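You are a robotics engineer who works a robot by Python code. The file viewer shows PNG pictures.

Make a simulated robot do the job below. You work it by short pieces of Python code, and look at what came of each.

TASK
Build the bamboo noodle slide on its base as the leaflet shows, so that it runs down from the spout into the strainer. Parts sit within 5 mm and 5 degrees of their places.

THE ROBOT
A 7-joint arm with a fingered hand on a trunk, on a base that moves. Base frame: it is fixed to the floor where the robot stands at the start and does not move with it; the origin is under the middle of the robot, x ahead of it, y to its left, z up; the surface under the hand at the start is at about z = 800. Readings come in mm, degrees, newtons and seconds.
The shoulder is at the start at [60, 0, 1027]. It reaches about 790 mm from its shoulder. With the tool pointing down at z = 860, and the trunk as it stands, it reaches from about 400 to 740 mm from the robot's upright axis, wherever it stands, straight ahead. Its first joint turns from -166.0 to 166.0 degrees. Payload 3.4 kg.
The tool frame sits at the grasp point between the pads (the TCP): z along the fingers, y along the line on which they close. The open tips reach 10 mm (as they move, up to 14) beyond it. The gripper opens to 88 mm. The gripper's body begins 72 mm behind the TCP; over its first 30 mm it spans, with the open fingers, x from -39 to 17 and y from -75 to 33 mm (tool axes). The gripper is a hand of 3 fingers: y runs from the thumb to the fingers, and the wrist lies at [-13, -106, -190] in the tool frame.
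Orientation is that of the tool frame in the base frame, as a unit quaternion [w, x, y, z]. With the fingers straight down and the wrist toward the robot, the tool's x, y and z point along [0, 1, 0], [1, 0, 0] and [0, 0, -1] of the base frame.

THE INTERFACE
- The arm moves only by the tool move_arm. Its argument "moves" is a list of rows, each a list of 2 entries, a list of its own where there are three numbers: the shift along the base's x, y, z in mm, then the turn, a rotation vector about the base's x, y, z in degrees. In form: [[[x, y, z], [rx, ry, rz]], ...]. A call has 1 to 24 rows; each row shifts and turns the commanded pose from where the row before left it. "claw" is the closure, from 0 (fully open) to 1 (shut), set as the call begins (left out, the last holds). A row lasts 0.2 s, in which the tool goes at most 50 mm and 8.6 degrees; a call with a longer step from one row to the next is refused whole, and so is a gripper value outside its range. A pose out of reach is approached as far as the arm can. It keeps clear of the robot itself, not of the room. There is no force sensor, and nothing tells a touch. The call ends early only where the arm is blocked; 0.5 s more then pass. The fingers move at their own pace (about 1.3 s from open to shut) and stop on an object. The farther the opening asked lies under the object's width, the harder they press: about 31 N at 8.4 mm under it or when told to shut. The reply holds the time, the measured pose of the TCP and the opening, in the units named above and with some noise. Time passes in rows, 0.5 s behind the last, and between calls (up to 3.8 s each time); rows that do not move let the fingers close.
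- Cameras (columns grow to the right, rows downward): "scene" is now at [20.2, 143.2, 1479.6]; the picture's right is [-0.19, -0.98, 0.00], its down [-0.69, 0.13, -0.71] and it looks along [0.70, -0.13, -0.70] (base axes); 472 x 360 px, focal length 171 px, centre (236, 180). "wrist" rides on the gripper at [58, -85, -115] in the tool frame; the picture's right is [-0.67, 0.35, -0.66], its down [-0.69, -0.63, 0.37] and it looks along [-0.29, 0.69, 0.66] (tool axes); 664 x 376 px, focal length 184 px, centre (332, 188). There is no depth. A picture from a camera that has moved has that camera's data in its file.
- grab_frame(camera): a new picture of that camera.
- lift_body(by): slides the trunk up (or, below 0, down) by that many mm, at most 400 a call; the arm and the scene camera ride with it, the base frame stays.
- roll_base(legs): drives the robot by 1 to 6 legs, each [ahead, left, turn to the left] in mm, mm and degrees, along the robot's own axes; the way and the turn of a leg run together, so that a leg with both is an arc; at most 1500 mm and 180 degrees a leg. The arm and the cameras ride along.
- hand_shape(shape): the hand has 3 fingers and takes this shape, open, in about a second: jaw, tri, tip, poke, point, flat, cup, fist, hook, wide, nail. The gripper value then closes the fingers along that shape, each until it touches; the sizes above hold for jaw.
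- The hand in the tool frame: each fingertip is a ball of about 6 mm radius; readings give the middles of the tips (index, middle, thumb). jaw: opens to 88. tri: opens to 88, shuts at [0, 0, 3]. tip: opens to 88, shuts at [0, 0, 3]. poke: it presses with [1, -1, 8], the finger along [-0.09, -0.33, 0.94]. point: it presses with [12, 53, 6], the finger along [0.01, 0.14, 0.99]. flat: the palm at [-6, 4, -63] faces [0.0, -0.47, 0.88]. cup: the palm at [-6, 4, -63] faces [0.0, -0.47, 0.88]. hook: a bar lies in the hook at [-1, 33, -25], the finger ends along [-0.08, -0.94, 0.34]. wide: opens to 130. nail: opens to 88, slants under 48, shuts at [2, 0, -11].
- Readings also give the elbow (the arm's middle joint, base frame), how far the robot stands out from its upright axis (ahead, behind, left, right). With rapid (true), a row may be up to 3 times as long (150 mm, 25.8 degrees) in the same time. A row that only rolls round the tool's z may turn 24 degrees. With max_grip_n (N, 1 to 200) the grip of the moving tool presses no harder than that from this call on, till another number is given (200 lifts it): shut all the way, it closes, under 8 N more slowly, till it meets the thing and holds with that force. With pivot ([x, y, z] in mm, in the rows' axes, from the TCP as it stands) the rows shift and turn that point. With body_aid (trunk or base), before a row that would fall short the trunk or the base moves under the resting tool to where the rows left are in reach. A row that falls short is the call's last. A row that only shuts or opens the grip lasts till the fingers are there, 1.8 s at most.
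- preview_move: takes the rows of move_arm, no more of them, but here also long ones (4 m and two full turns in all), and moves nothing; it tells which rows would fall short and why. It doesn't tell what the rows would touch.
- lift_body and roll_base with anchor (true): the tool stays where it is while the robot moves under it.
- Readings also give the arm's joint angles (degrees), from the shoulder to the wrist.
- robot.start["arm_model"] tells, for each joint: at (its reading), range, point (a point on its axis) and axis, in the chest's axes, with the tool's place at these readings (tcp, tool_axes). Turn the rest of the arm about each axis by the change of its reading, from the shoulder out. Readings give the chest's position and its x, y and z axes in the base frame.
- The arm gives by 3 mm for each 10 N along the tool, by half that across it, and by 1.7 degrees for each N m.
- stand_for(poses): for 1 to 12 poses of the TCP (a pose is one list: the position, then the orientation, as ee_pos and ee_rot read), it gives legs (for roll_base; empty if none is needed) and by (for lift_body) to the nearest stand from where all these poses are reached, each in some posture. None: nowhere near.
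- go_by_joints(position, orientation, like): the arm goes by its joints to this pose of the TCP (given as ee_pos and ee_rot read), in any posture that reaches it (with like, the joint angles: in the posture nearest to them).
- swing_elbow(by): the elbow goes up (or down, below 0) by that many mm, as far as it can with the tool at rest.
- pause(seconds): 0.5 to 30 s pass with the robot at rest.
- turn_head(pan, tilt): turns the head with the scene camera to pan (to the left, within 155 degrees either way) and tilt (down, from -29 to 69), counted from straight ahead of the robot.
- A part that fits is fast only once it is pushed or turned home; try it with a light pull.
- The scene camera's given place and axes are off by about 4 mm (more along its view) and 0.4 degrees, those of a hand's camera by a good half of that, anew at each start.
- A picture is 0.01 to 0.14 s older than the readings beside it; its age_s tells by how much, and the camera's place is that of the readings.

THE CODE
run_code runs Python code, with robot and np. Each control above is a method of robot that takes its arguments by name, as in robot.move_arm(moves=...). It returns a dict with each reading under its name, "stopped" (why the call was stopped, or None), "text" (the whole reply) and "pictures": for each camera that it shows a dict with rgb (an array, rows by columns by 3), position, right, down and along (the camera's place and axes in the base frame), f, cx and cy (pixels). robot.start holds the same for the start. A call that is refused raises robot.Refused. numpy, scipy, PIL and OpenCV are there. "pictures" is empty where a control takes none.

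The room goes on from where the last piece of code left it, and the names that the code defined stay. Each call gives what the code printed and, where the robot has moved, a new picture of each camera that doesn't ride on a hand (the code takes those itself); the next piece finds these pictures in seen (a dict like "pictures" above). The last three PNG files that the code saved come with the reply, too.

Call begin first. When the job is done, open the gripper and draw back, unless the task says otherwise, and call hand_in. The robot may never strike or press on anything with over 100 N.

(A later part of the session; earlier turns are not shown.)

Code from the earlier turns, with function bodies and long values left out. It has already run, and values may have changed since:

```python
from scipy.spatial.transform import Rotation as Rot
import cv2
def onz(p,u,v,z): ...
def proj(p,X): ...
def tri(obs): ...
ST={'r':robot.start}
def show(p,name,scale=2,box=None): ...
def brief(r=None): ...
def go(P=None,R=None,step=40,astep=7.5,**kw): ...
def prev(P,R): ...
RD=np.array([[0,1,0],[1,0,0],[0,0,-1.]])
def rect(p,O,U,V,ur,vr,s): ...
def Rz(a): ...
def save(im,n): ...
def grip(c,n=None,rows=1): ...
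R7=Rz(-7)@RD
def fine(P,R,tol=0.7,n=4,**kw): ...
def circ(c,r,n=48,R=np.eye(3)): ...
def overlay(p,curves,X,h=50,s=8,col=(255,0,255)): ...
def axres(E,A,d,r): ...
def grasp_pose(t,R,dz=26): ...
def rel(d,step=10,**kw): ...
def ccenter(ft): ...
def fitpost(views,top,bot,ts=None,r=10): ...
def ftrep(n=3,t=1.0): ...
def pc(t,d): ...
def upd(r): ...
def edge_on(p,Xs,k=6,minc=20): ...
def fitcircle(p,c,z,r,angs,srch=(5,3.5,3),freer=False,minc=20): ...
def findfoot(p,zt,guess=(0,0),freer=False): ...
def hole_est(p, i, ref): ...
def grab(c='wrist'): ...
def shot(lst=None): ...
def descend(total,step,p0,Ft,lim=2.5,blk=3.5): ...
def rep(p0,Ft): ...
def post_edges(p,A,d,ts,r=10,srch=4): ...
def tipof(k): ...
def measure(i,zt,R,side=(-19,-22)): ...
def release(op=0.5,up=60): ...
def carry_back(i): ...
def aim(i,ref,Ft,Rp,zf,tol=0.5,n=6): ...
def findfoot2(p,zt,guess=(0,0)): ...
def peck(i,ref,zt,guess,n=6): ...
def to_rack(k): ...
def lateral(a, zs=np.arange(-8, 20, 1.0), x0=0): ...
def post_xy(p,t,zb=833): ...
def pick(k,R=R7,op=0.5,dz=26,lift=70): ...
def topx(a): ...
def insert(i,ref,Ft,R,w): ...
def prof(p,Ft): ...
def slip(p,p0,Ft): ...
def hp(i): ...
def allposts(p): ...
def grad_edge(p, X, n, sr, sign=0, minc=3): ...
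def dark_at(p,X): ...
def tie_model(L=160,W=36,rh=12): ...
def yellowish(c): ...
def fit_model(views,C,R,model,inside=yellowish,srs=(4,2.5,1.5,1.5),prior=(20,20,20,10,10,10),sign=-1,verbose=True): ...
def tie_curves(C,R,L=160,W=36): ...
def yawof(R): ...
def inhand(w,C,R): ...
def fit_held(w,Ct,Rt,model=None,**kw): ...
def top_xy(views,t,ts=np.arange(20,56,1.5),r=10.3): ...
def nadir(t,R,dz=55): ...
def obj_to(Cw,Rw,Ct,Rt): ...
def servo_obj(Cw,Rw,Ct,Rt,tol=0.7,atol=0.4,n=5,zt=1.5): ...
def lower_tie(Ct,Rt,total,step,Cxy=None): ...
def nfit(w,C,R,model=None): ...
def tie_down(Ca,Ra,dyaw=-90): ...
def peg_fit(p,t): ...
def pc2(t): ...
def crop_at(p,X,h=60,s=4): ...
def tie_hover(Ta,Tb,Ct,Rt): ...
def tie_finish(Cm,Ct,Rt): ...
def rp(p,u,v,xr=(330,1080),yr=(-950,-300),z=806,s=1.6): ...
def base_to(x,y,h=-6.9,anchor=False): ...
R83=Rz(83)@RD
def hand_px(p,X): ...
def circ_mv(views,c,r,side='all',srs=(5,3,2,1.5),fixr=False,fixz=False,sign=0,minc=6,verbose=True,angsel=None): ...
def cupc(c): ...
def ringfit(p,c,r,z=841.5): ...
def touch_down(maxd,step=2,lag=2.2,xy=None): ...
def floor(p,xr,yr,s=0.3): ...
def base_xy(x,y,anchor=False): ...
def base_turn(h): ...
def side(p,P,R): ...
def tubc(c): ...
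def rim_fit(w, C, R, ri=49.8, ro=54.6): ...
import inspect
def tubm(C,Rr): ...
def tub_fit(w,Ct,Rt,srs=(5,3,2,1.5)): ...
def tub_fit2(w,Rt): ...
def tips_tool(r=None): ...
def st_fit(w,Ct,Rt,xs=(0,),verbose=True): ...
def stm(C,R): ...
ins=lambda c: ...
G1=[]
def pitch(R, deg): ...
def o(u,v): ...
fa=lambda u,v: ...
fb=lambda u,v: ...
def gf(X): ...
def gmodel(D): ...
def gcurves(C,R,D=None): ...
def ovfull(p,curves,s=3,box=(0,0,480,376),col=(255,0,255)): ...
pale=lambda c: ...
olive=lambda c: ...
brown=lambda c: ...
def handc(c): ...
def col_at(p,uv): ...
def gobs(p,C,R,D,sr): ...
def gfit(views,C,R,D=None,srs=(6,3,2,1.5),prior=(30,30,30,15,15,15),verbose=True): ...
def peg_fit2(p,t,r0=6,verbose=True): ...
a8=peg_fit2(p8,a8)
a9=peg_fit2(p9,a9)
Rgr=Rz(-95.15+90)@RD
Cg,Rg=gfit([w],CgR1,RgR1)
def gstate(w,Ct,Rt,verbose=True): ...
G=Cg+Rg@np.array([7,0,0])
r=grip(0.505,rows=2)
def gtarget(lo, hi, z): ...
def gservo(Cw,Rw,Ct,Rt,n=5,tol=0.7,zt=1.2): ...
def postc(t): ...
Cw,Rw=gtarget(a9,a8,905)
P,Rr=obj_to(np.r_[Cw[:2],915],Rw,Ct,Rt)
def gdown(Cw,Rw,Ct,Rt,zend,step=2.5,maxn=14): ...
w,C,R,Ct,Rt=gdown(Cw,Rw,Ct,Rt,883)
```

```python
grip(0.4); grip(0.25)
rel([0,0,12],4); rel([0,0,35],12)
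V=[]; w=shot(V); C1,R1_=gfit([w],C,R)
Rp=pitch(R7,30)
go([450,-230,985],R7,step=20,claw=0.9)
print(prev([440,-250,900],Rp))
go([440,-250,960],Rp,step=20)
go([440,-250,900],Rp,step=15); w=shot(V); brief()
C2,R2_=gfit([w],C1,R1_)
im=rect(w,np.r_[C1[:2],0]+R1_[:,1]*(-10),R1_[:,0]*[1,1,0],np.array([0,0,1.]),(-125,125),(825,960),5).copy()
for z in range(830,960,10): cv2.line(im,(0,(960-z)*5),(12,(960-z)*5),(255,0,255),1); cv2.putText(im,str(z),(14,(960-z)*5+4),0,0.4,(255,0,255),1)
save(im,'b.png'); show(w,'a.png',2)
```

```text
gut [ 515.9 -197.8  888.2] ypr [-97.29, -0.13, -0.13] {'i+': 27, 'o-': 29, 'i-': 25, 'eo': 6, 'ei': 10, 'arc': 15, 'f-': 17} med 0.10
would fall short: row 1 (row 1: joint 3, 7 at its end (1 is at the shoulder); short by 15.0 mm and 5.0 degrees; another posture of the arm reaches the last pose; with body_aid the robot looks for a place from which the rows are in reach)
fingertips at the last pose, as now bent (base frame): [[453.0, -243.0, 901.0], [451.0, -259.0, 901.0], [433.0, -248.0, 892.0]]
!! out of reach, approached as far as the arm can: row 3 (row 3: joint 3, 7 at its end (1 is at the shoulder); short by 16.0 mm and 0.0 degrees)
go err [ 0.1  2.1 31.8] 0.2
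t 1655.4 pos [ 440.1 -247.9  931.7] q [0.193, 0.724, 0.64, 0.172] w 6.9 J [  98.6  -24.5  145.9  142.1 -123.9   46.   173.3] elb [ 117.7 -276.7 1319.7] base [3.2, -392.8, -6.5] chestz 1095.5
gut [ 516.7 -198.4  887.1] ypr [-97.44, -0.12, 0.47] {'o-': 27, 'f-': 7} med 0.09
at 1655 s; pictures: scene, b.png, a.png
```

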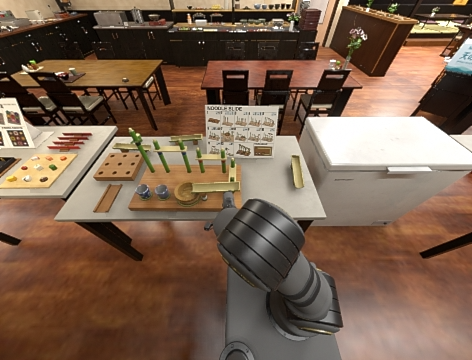

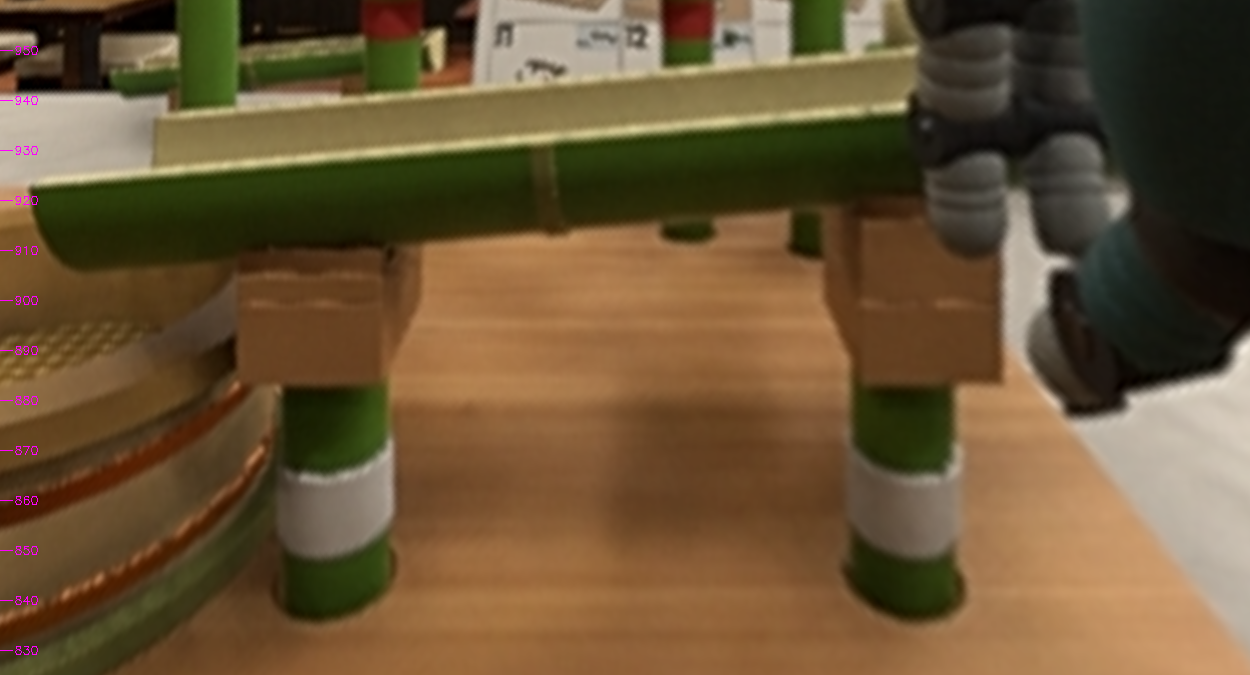

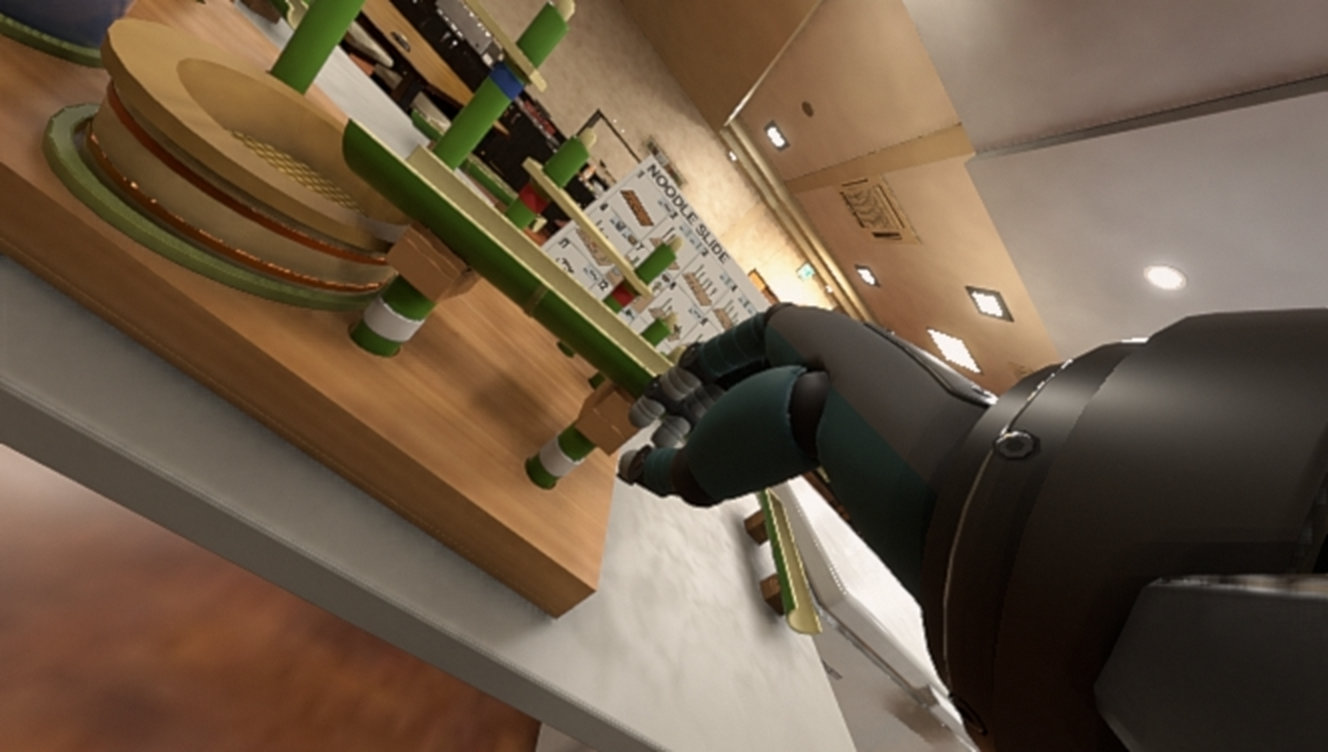

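```python
go([440,-250,975],Rp,step=15); go([470,-260,1020],R7,step=20); brief()
ims=[]
for p in G1[:2]:
    for z in (884,887.5):
        ims.append(overlay(p,[circ(np.r_[a8[:2],z],10.5),circ(np.r_[a8[:2],837],11.5)],np.r_[a8[:2],870],65,3))
save(np.vstack([np.hstack(ims[:2]),np.hstack(ims[2:])]),'b.png')
```

```text
go err [ 1.  -2.4 -2. ] 0.5
t 1658.0 pos [ 469.1 -259.2 1022. ] q [0.0, 0.75, 0.662, 0.001] w 6.9 J [ 95.7  -6.7 125.3 119.3 -29.   27.6  54.2] elb [ 101.2 -357.  1351.7] base [3.2, -392.8, -6.5] chestz 1095.0
at 1658 s; pictures: scene, b.png
```

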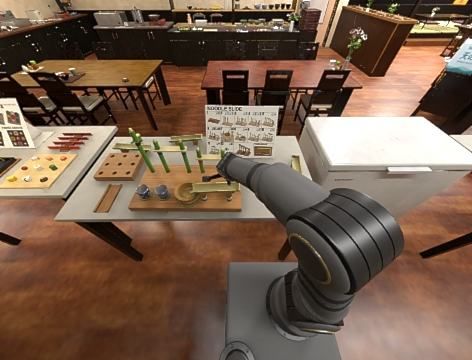

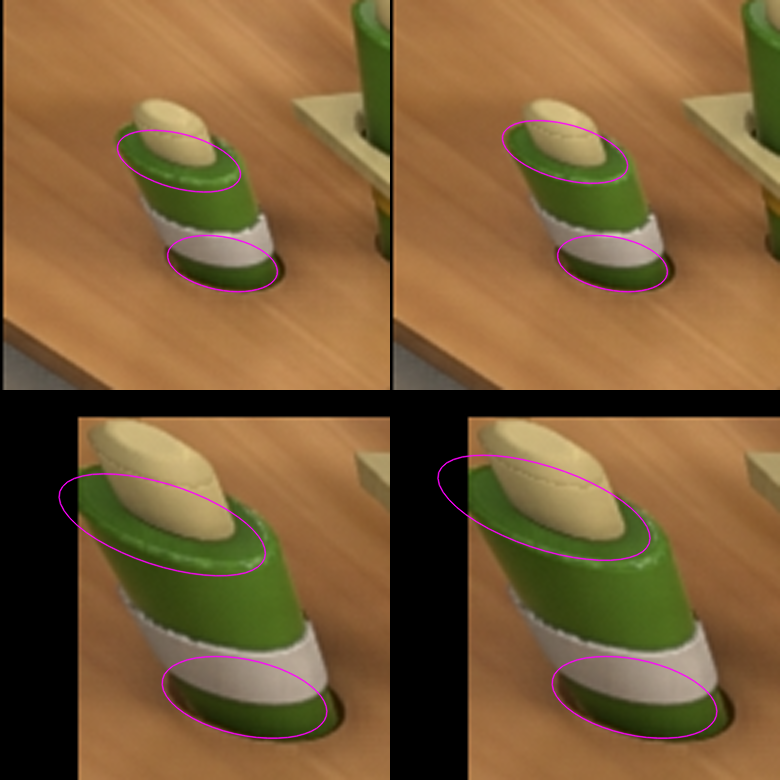

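```python
def pq(P,R):
    q=Rot.from_matrix(R).as_quat(); return list(map(float,P))+[q[3],q[0],q[1],q[2]]
poses=[pq([657,-636,848],Rz(79)@RD),pq([624,-285,985],R83),pq([624,-285,1050],R83),pq(np.r_[hp(6),1020]-R83@np.array([58,-85,0]),R83),pq(np.r_[hp(7),1020]-R83@np.array([58,-85,0]),R83)]
print([np.round(p[:3]).tolist() for p in poses])
r=robot.stand_for(poses=poses); print(r['text'])
print(R83)
```

```text
[[657.0, -636.0, 848.0], [624.0, -285.0, 985.0], [624.0, -285.0, 1050.0], [743.0, -215.0, 1020.0], [624.0, -200.0, 1020.0]]
legs: [[375.0, 75.0, 0.0]]
by: -200.0
[[-1.   0.1  0. ]
 [ 0.1  1.   0. ]
 [ 0.   0.  -1. ]]
at 1658 s; pictures: scene
```

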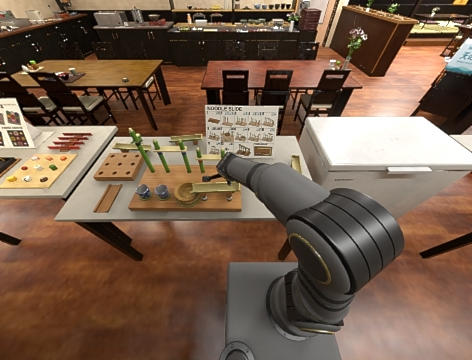

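```python
go([470,-260,1070],R7,step=25,claw=0.6)
base_xy(158,-440)
print(prev([624,-285,1070],R83))
go([624,-300,1070],R83,step=25); brief()
for P,R in (([743,-215,1020],R83),([624,-285,985],R83),([657,-636,848],Rz(79)@RD)): print(P,prev(P,R).split('\n')[0])
```

```text
base [158.5, -444.9, -6.1] tcp [623.3, -310.9, 1069.5] [92.4, 0.2, 123.7, 114.6, -31.7, 37.3, 52.4]
every row is in reach
fingertips at the last pose, as now bent (base frame): [[618.0, -258.0, 1066.0], [634.0, -260.0, 1066.0], [620.0, -307.0, 1067.0]]
t 1663.7 pos [ 624.  -298.8 1069.7] q [-0.001, 0.062, 0.998, -0.002] w 32.2 J [ 122.7  -25.7  123.4   94.    60.1   78.  -103.1] elb [ 322.2 -364.8 1325.7] base [158.4, -444.9, -6.1] chestz 1097.1
[743, -215, 1020] every row is in reach
[624, -285, 985] every row is in reach
[657, -636, 848] would fall short: row 3 (row 3: joint 1, 2 at its end (1 is at the shoulder); short by 56.0 mm and 0.0 degrees; another posture of the arm reaches the last pose; with body_aid the robot looks for a place from which the rows are in reach)
at 1664 s; pictures: scene
```

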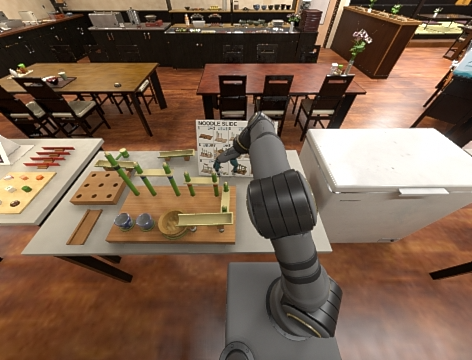

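```python
t6=np.r_[hp(6),953.]; t7=np.r_[hp(7),953.]
p7=nadir(t7,R83,75); a7=peg_fit2(p7,t7)
p6=nadir(t6,R83,85); a6=peg_fit2(p6,t6); brief()
print(a6,a7,np.linalg.norm(a6-a7),np.degrees(np.arctan2(*(a6-a7)[1::-1])))
save(np.hstack([overlay(p6,postc(a6),a6,60,5),overlay(p7,postc(a7),a7,60,5)]),'b.png')
go([624,-290,1070],R83,step=25)
show(p7,'a.png',2)
```

```text
peg [ 558.1 -275.4] r 6.59 36 sd 0.08 cam off [-0.4 -1.8]
go err [-3.4  1.   1.3] 0.2
peg [ 675.  -290.4] r 6.60 36 sd 0.10 cam off [-4.1  1.3]
t 1667.2 pos [ 739.3 -213.8 1039.2] q [0.001, 0.062, 0.998, -0.001] w 32.7 J [139.2 -61.2 123.7  44.5  83.7  86.7 -85.5] elb [ 430.1 -336.3 1204.5] base [158.4, -444.9, -6.1] chestz 1096.8
[ 675.  -290.4  953. ] [ 558.1 -275.4  953. ] 117.84446821176797 -7.332846173918914
at 1669 s; pictures: scene, b.png, a.png
```

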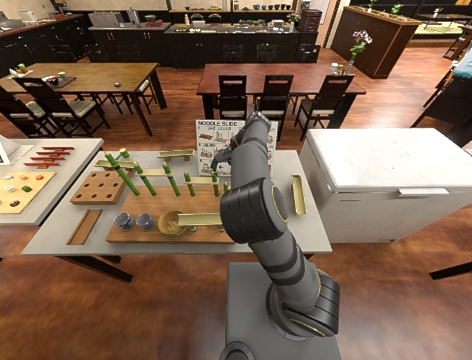

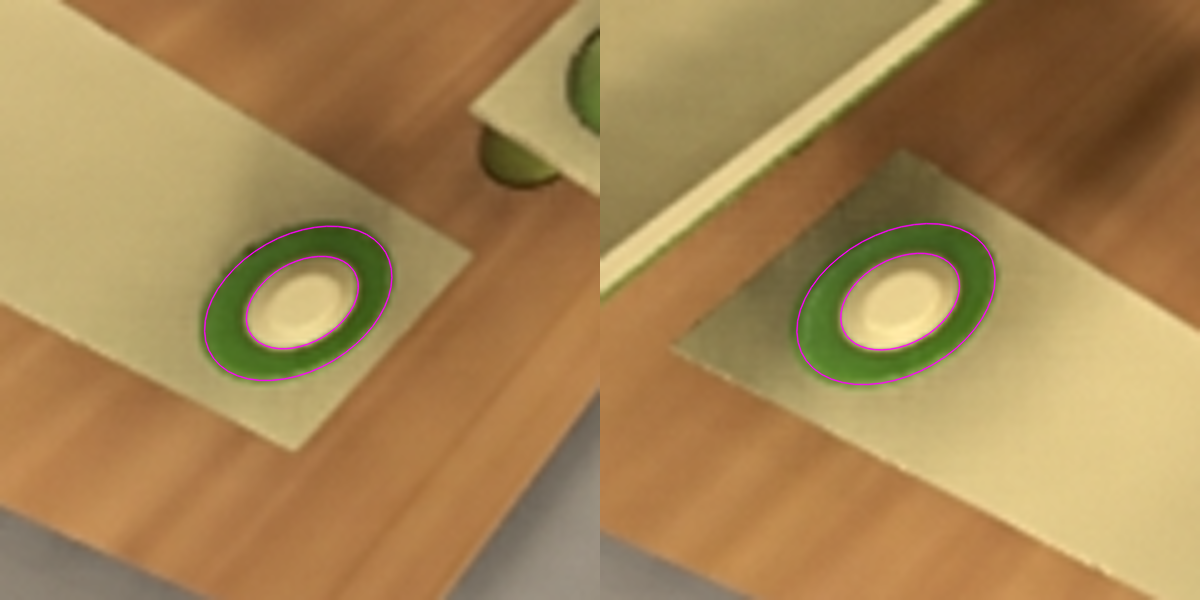

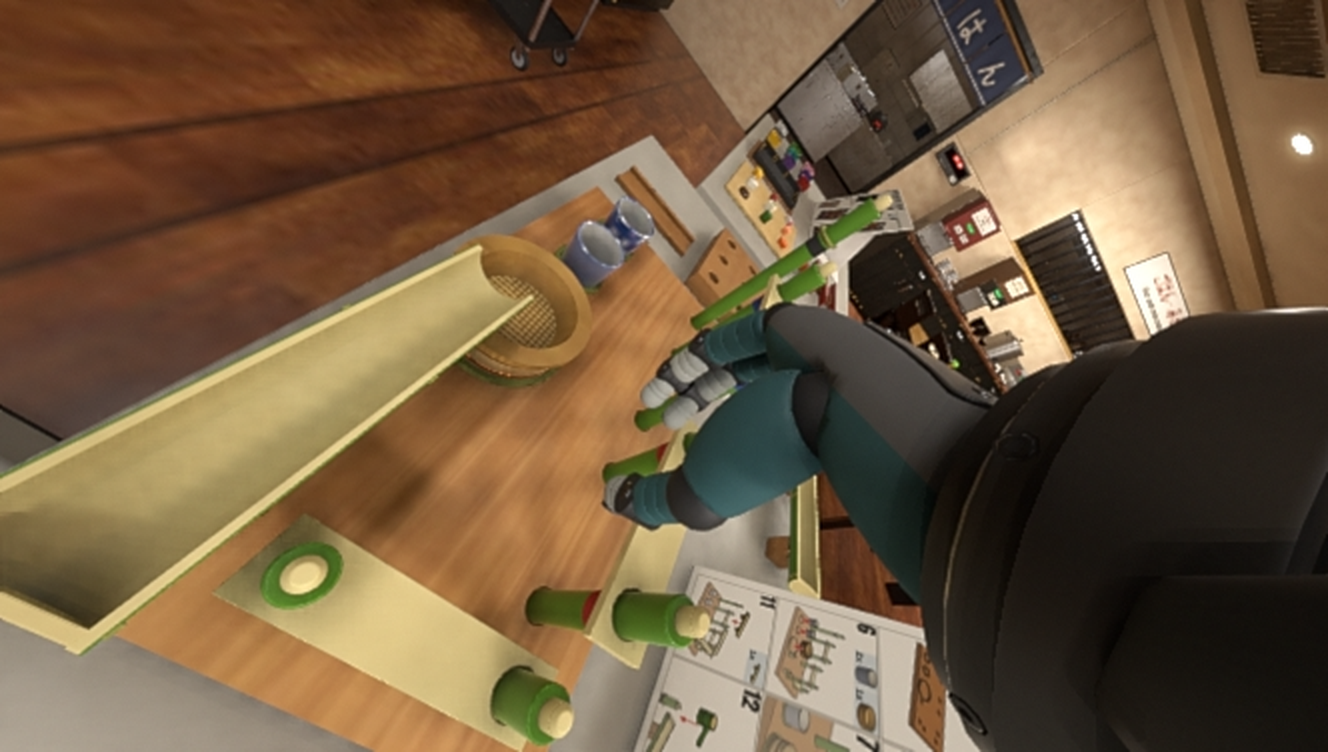

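```python
def cpx(p,X,h,s,u,v):
    a,b=proj(p,X); return (p,int(a)-h+u/s,int(b)-h+v/s)
c1=cpx(p6,a6,60,5,472,256); c2=cpx(p6,a6,60,5,296,453)
d1=cpx(p7,a7,60,5,902-600,149); d2=cpx(p7,a7,60,5,671-600,349)
for z in (892,897,902): print(z,np.linalg.norm(onz(*c1,z)-onz(*c2,z)),np.linalg.norm(onz(*d1,z)-onz(*d2,z)),np.linalg.norm(onz(*c1,z)-onz(*d1,z)))
print(tri([c1,(p7,557/2,668/2)]))
base_xy(130,-690)
R79=Rz(79)@RD
print(prev([657,-636,848],R79))
go([650,-620,960],R79,step=25,claw=0.2); w=shot(); brief()
Cg=np.array([650,-635,802.]); Rg=Rz(-11)
save(ovfull(w,gcurves(Cg,Rg),3),'a.png')
```

```text
892 36.09308192569892 36.465437896944906 156.07750422007857
897 35.40565182266984 35.738228603975514 155.25466822572807
902 34.7182217196408 35.01101931100611 154.43186825346518
(array([ 695.1, -274.7,  898.1]), [array([ 0.4, -0.5]), array([-0.2,  0.5])])
base [125.7, -678.3, -6.4] tcp [596.0, -527.7, 1070.7] [114.0, -35.0, 108.9, 93.1, 70.5, 85.4, -105.9]
every row is in reach
fingertips at the last pose, as now bent (base frame): [[653.0, -611.0, 843.0], [669.0, -614.0, 843.0], [652.0, -659.0, 844.0]]
t 1673.6 pos [ 649.6 -619.6  957.9] q [-0.002, 0.097, 0.995, 0.001] w 72.2 J [ 138.   -52.   120.1   88.2   81.4   85.  -120.3] elb [ 380.7 -584.5 1243.5] base [125.7, -678.2, -6.4] chestz 1095.7
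at 1674 s; pictures: scene, a.png
```

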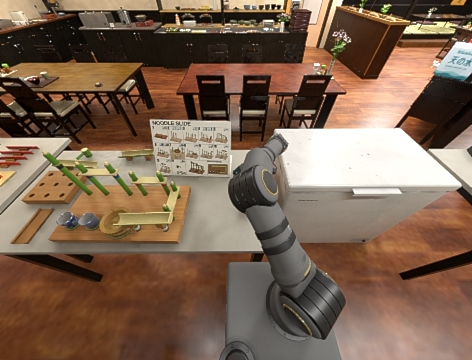

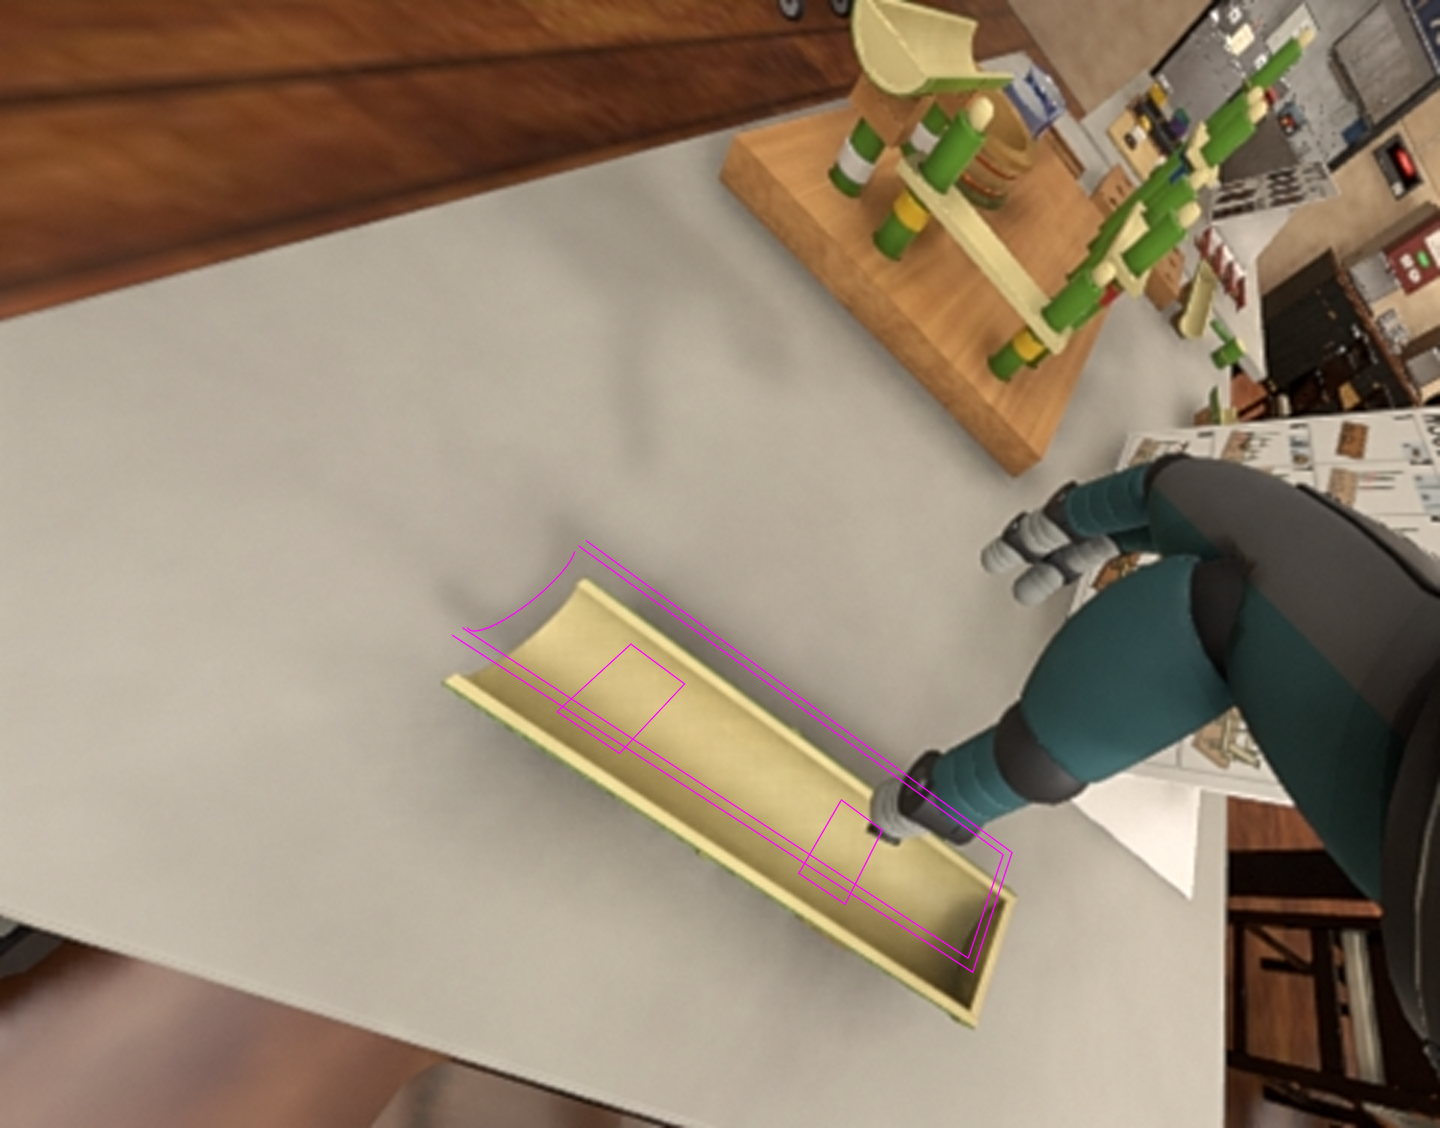

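```python
def ginit(p,o1,o2,c1,c2,s=3,z0=802):
    a=(onz(p,o1[0]/s,o1[1]/s,z0+40.7)+onz(p,o2[0]/s,o2[1]/s,z0+40.7))/2; b=(onz(p,c1[0]/s,c1[1]/s,z0+59.5)+onz(p,c2[0]/s,c2[1]/s,z0+59.5))/2
    print('len',np.linalg.norm(b-a))
    return np.r_[(a+b)[:2]/2,z0],Rz(np.degrees(np.arctan2(*(b-a)[1::-1])))
def gyaw(R): return Rot.from_matrix(R).as_euler('ZYX',degrees=True)[0]
Cg,Rg=ginit(w,(443,683),(584,578),(976,1026),(1016,897))
Cg,Rg=gfit([w],Cg,Rg)
Rgr=Rz(gyaw(Rg)+90)@RD
G=Cg+Rg@np.array([6,0,0]); G[2]=848.3
go(G+[0,0,45],Rgr,step=20); fine(G+[0,0,40],Rgr)
w=shot(); Cg,Rg=gfit([w],Cg,Rg); save(ovfull(w,gcurves(Cg,Rg),2),'a.png'); brief()
```

```text
len 219.48724281810752
gut [ 657.  -649.9  801.7] ypr [-12.05, -0.05, -0.41] {'i+': 30, 'o-': 35, 'i-': 34, 'eo': 8, 'ei': 11, 'arc': 16} med 0.10
gut [ 655.5 -648.1  802.1] ypr [-12.09, -0.24, -0.28] {'i+': 27, 'o-': 30, 'i-': 26, 'eo': 9, 'ei': 11, 'arc': 16, 'f-': 12} med 0.10
t 1678.5 pos [ 662.4 -650.8  888.2] q [0.001, 0.104, 0.995, -0.001] w 72.2 J [ 144.8  -63.7  122.5   84.    89.3   84.5 -126.7] elb [ 414.5 -595.9 1196.6] base [125.7, -678.1, -6.4] chestz 1097.2
at 1679 s; pictures: scene, a.png
```

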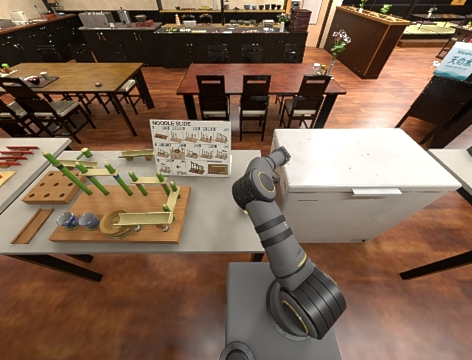

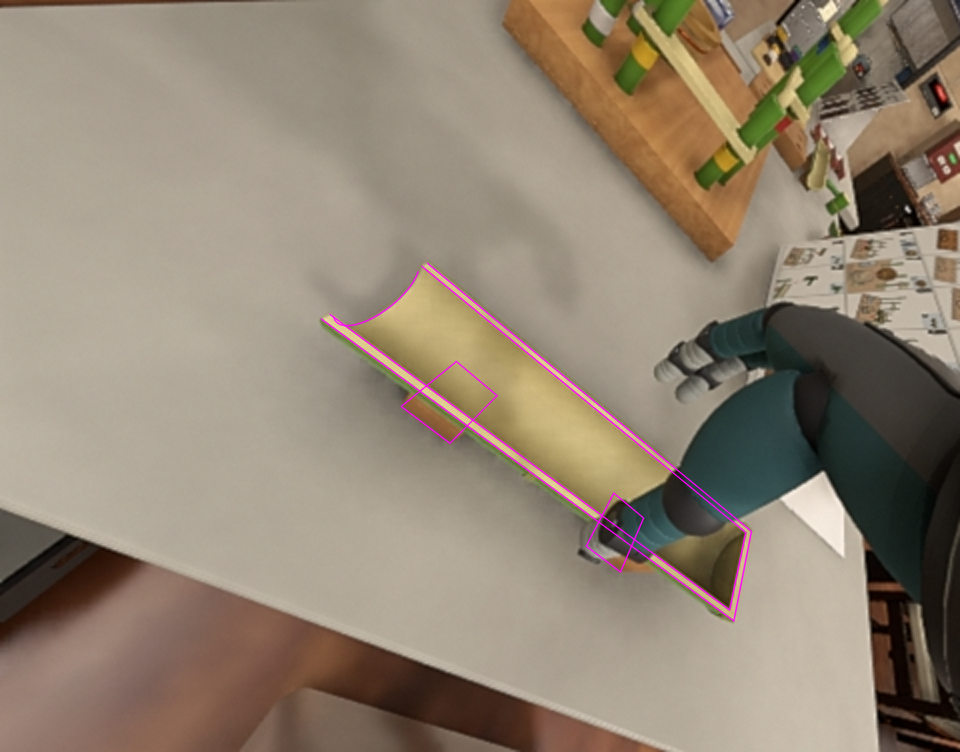

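```python
for z in (830,860,900): print(z,onz(w,313/2,688/2,z),onz(w,520/2,738/2,z))
print(w['position'])
s=grab('scene'); show(s,'a.png',3)
```

```text
830 [ 608.6 -745.7  830. ] [ 679.9 -750.4  830. ]
860 [ 605.1 -741.5  860. ] [ 664.1 -745.4  860. ]
900 [ 600.3 -735.9  900. ] [ 643.  -738.7  900. ]
[ 587.8 -721.2 1004.7]
at 1679 s; pictures: a.png
```

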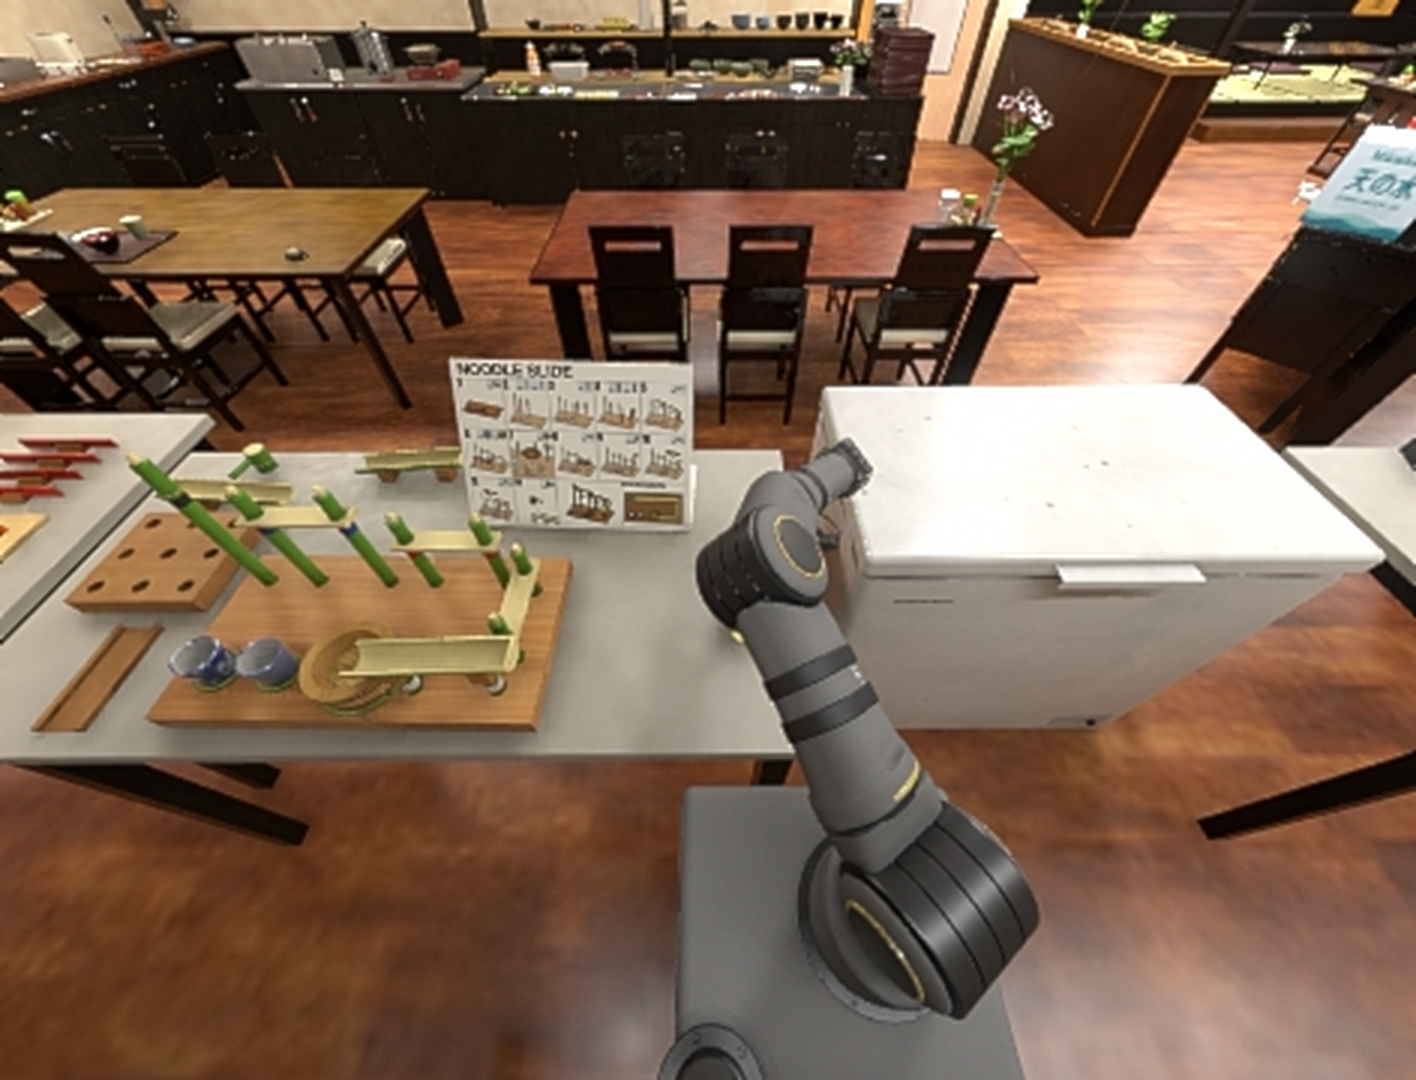

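```python
print([onz(s,865/3,560/3,z) for z in (850,900,950)])
def gpick(Cg,Rg,Rgr,xo=7):
    G=Cg+Rg@np.array([xo,0,0]); G[2]=Cg[2]+46.3
    go(G+[0,0,15],Rgr,step=10); fine(G+[0,0,15],Rgr); go(G,Rgr,step=5); print(fine(G,Rgr))
    grip(0.36); r=grip(0.505,rows=2); print(r['grip_width'])
    w=shot(); C,R,Ct,Rt=gstate(w,w['R'].T@(Cg-w['P']),w['R'].T@Rg)
    rel([0,0,6],3); w=shot(); C,R,Ct,Rt=gstate(w,Ct,Rt)
    rel([0,0,14],4); w=shot(); C,R,Ct,Rt=gstate(w,Ct,Rt)
    return w,C,R,Ct,Rt
w,C,R,Ct,Rt=gpick(Cg,Rg,Rgr,8)
save(ovfull(w,gcurves(C,R),2),'a.png'); brief()
```

```text
[array([ 667.2, -850.8,  850. ]), array([ 630.8, -827.2,  900. ]), array([ 594.4, -803.6,  950. ])]
[-0.1 -0.6  0.1]
43.3
gut [ 655.4 -647.6  801.5] ypr [-12.38, -0.07, -0.39] in tool [ 7.6  0.5 46.8] n 115 128 med 0.10 w 44.6
gut [ 655.5 -647.5  809.7] ypr [-12.76, -1.14, -0.96] in tool [ 7.1  0.  46.5] n 108 132 med 0.11 w 44.1
gut [ 657.9 -647.3  822.6] ypr [-12.81, -1.16, -1.1] in tool [ 7.   0.  46.3] n 110 122 med 0.11 w 43.6
t 1690.8 pos [ 664.2 -648.9  868.7] q [0.0, 0.102, 0.995, 0.001] w 43.6 J [ 145.6  -66.   124.    83.1   90.8   83.4 -127.7] elb [ 417.1 -596.5 1186.1] base [125.7, -678.1, -6.4] chestz 1097.2
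at 1691 s; pictures: scene, a.png
```

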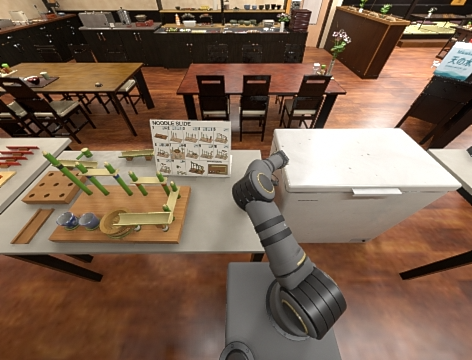

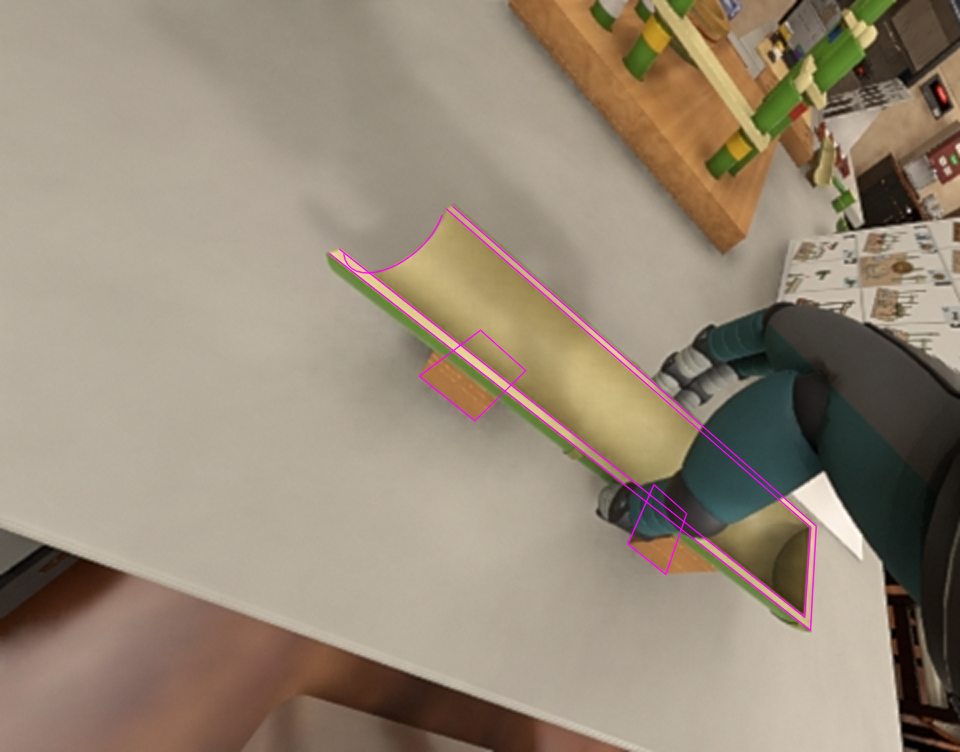

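```python
go([650,-640,960],Rgr,step=18); go([600,-600,1075],R83,step=20)
base_xy(158,-445)
go([626,-200,1075],R83,step=22)
p7=nadir(a7,R83,122); b7=peg_fit2(p7,a7)
p6=nadir(a6,R83,122); b6=peg_fit2(p6,a6); brief()
print(b6,b7,np.linalg.norm(b6-b7),np.degrees(np.arctan2(*(b6-b7)[1::-1])), b6-a6,b7-a7)
go([625,-284,1075],R83,step=20)
w=shot(); C,R,Ct,Rt=gstate(w,Ct,Rt)
save(np.hstack([overlay(p6,postc(b6),b6,40,7),overlay(p7,postc(b7),b7,40,7)]),'b.png')
```

```text
go err [ 0.5  0.9 -3.5] 0.5
base [160.0, -444.6, -6.3] tcp [631.9, -366.5, 1071.8] [121.8, -38.8, 104.1, 92.7, 72.0, 94.0, -114.2]
peg [ 556.9 -275.5] r 6.64 36 sd 0.12 cam off [0.9 1.3]
go err [-0.9  1.  -3.5] 0.2
peg [ 676.5 -290.9] r 6.70 36 sd 0.13 cam off [-2.   2.8]
t 1701.8 pos [ 742.4 -212.2 1071.5] q [0.0, 0.062, 0.998, 0.0] w 44.0 J [141.  -62.1 119.3  36.4  87.4  90.6 -79.3] elb [ 437.9 -350.4 1204.6] base [159.9, -444.8, -6.4] chestz 1096.7
[ 676.5 -290.9  953. ] [ 556.9 -275.5  953. ] 120.61555216712847 -7.379154639032032 [ 1.5 -0.5  0. ] [-1.2 -0.1  0. ]
gut [ 616.4 -284.1 1029.5] ypr [-7.85, 0.11, -1.83] in tool [ 7.5 -0.8 45.6] n 101 117 med 0.13 w 43.7
at 1704 s; pictures: scene, b.png
```

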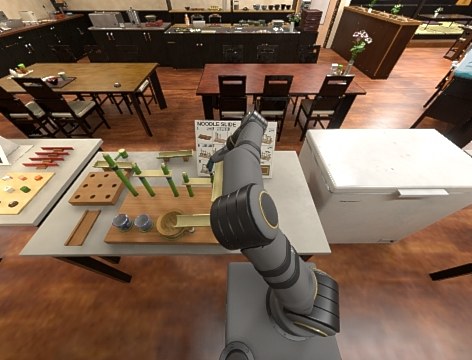

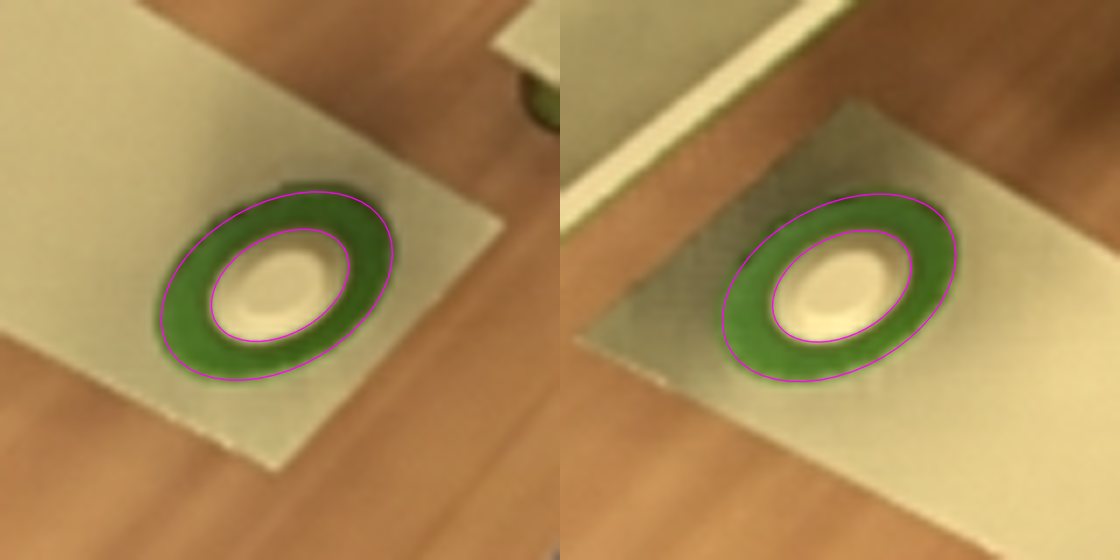

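```python
a6=(a6+b6)/2; a7=(a7+b7)/2
Cw,Rw=gtarget(a7,a6,959)
P,Rr=obj_to(np.r_[Cw[:2],1020],Rw,Ct,Rt); go(P,Rr,step=12)
P,Rr=obj_to(np.r_[Cw[:2],968],Rw,Ct,Rt); go(P,Rr,step=10)
w,C,R,Ct,Rt=gservo(Cw,Rw,Ct,Rt,n=6)
brief()
save(ovfull(w,gcurves(C,R)+postc(a6)+postc(a7),3),'a.png')
```

```text
go err [1.4 2.5 0.8] 0.5
 gservo [  0.8  -2.5 -10.6] [0.29, 0.65, 0.16] tool [ 9.6 -2.  44.6] 81
 gservo [-0.2 -1.4 -0.3] [-1.15, 0.6, 0.27] tool [ 8.7 -0.4 45.5] 103
 gservo [ 1.8  0.5 -2.1] [0.83, -0.3, -0.4] tool [ 9.6 -2.1 44.6] 76
 gservo [ 0.9 -0.5  0. ] [0.43, 0.16, 0.38] tool [11.  -2.4 44.2] 79
 gservo [ 1.9  2.5 -0.7] [0.6, 0.17, 0.1] tool [12.4 -3.6 43.3] 79
 gservo [ 0.5  2.4 -1.1] [0.84, -0.05, -0.04] tool [13.2 -4.8 42.5] 82
t 1712.8 pos [ 630.4 -283.5 1003.4] q [-0.005, 0.053, 0.998, 0.024] w 43.7 J [ 115.4  -43.5  111.9   98.8   81.3   83.8 -115.1] elb [ 345.7 -313.  1276.1] base [159.9, -444.8, -6.3] chestz 1096.7
at 1713 s; pictures: scene, a.png
```

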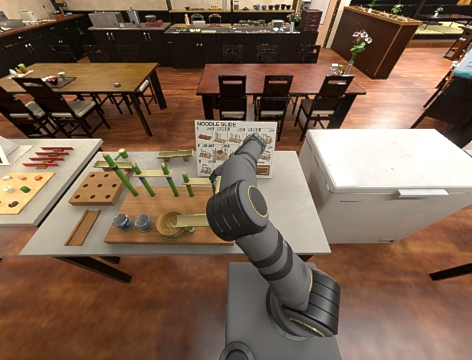

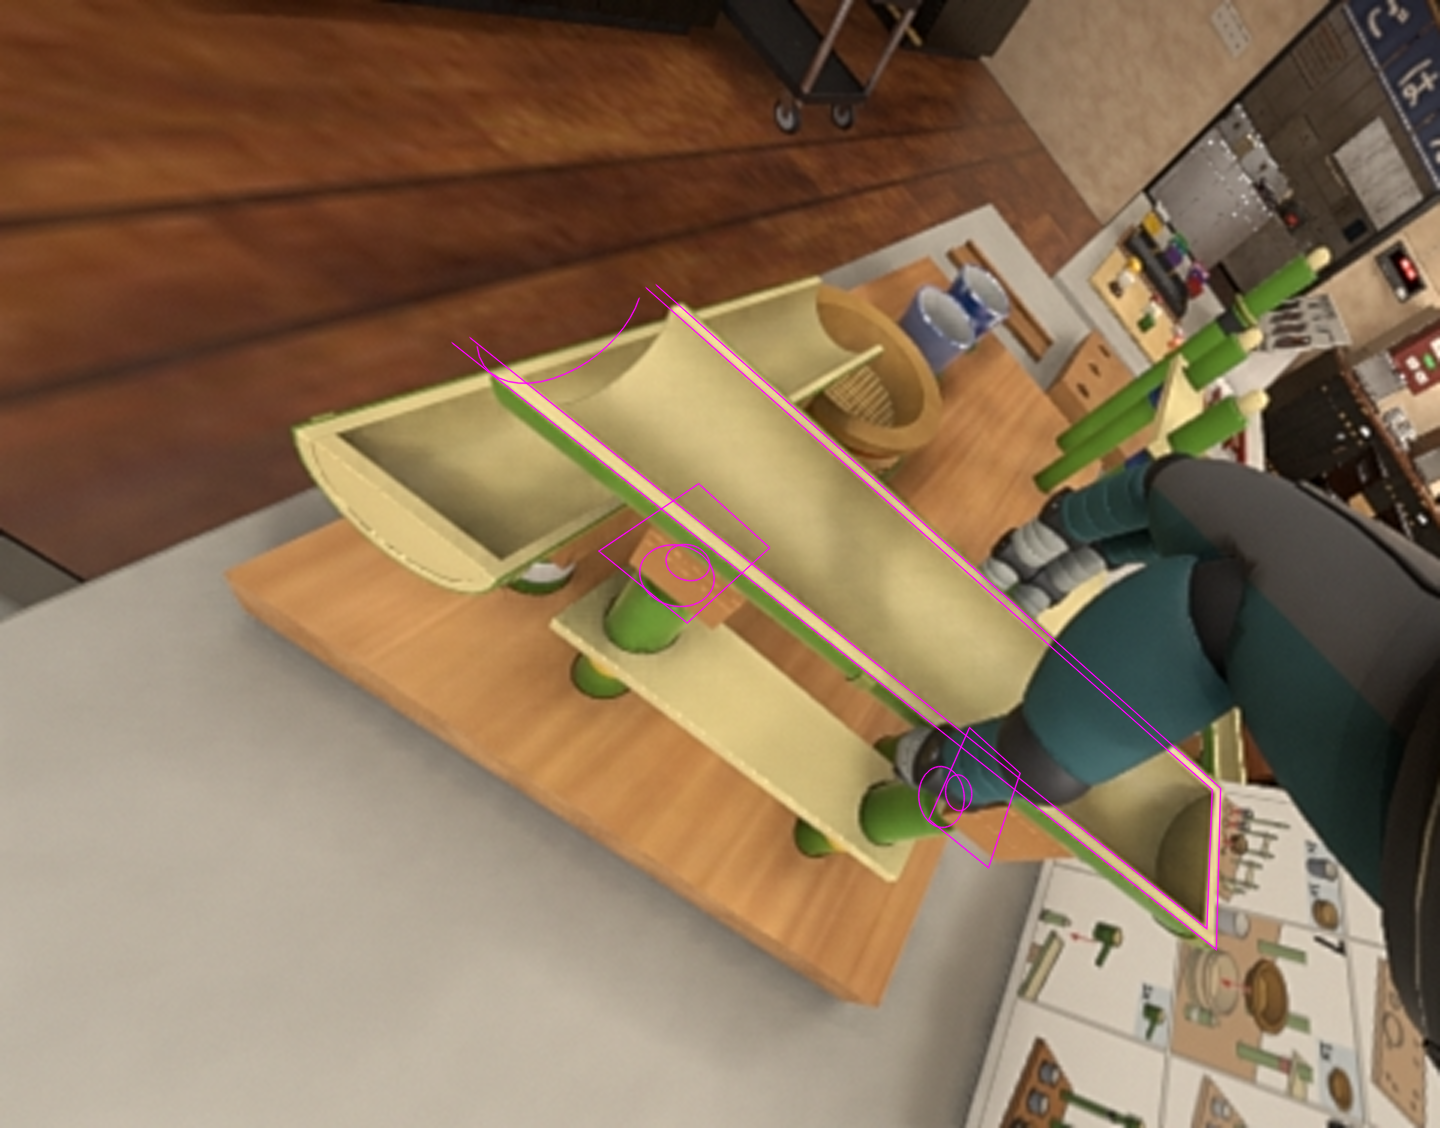

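```python
_gm0=gmodel
def gmodel(D):
    M,N,T,K=_gm0(D); M=list(M);N=list(N);T=list(T);K=[str(k) for k in K]
    s=np.radians(D['sl']); a=np.array([np.cos(s),0,np.sin(s)]); n=np.array([-np.sin(s),0,np.cos(s)]); y=np.array([0,1.,0]); x=np.array([1.,0,0]); z=np.array([0,0,1.]); o=np.array([0,0,D['h']])
    for fx in (-60,60):
        for sg in (1,-1):
            for sx in (1,-1):
                for u in (2,4.5,7,9.5,12):
                    M.append(np.array([fx+sx*D['fx'],sg*D['fy'],u]));N.append(x*sx);T.append(z);K.append('v+' if sg>0 else 'v-')
    return np.array(M),np.array(N),np.array(T),np.array(K)
brown=lambda c:(c[...,0]>35)&(c[...,1]<0.78*c[...,0])&(c[...,2]<0.6*c[...,0])
src=inspect.getsource(gobs)
src=src.replace("olive(cj)&~pale(co)&~handc(co)&(cam[0]>-100)","olive(cj)&~handc(co)&(cam[0]>-100)")
src=src.replace("    el=np.degrees","    yv=M[:,1]+(cam[1]-M[:,1])*(D['h']+M[:,0]*0.093-M[:,2])/np.maximum(cam[2]-M[:,2],1)\n    ok&=np.where(np.isin(K,['v+','v-']),(K=='v'+near)&(np.abs(yv)>29)&brown(cj)&~handc(co)&((cam[0]-M[:,0])*N[:,0]<0),True)\n    el=np.degrees")
exec(src); GOBS_SRC=src
WK=dict(eo=1.5,ei=1.5,arc=1.5)
Ct0=np.array([7.5,-0.8,45.6]); Rt0=R83.T@Rot.from_euler('ZYX',[-7.85,0.11,-1.83],degrees=True).as_matrix()
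for p in (p7,p6,w):
    C,R=gfit([p],p['P']+p['R']@Ct0,p['R']@Rt0,srs=(4,3,2,1.5)); print('   tool',p['R'].T@(C-p['P']),np.degrees(Rot.from_matrix(Rt0.T@p['R'].T@R).as_rotvec()))
Ct=w['R'].T@(C-w['P']); Rt=w['R'].T@R
save(ovfull(w,gcurves(C,R)+postc(a6)+postc(a7),3,(120,80,440,330)),'a.png')
```

```text
gut [ 618.5 -195.7 1028.9] ypr [-7.77, -0.17, -1.0] {'i+': 25, 'o-': 30, 'i-': 28, 'eo': 11, 'ei': 11, 'arc': 12, 'f-': 18, 'v-': 15} med 0.12
   tool [ 7.8 -0.3 45.9] [ 0.7 -0.2  0.2]
gut [ 735.2 -210.5 1026.8] ypr [-7.79, -0.12, -1.36] {'i+': 26, 'o-': 30, 'i-': 27, 'ei': 11, 'eo': 10, 'arc': 12, 'f-': 9, 'v-': 13} med 0.11
   tool [ 7.5 -0.3 45.8] [ 0.6 -0.2  0.1]
gut [ 622.5 -281.4  956.8] ypr [-6.82, 0.37, 1.42] {'i+': 26, 'o-': 30, 'i-': 29, 'eo': 11, 'ei': 11, 'arc': 12, 'f-': 18, 'v-': 15} med 0.11
   tool [ 7.2 -0.1 45.9] [ 0.6 -0.5  0. ]
at 1713 s; pictures: a.png
```

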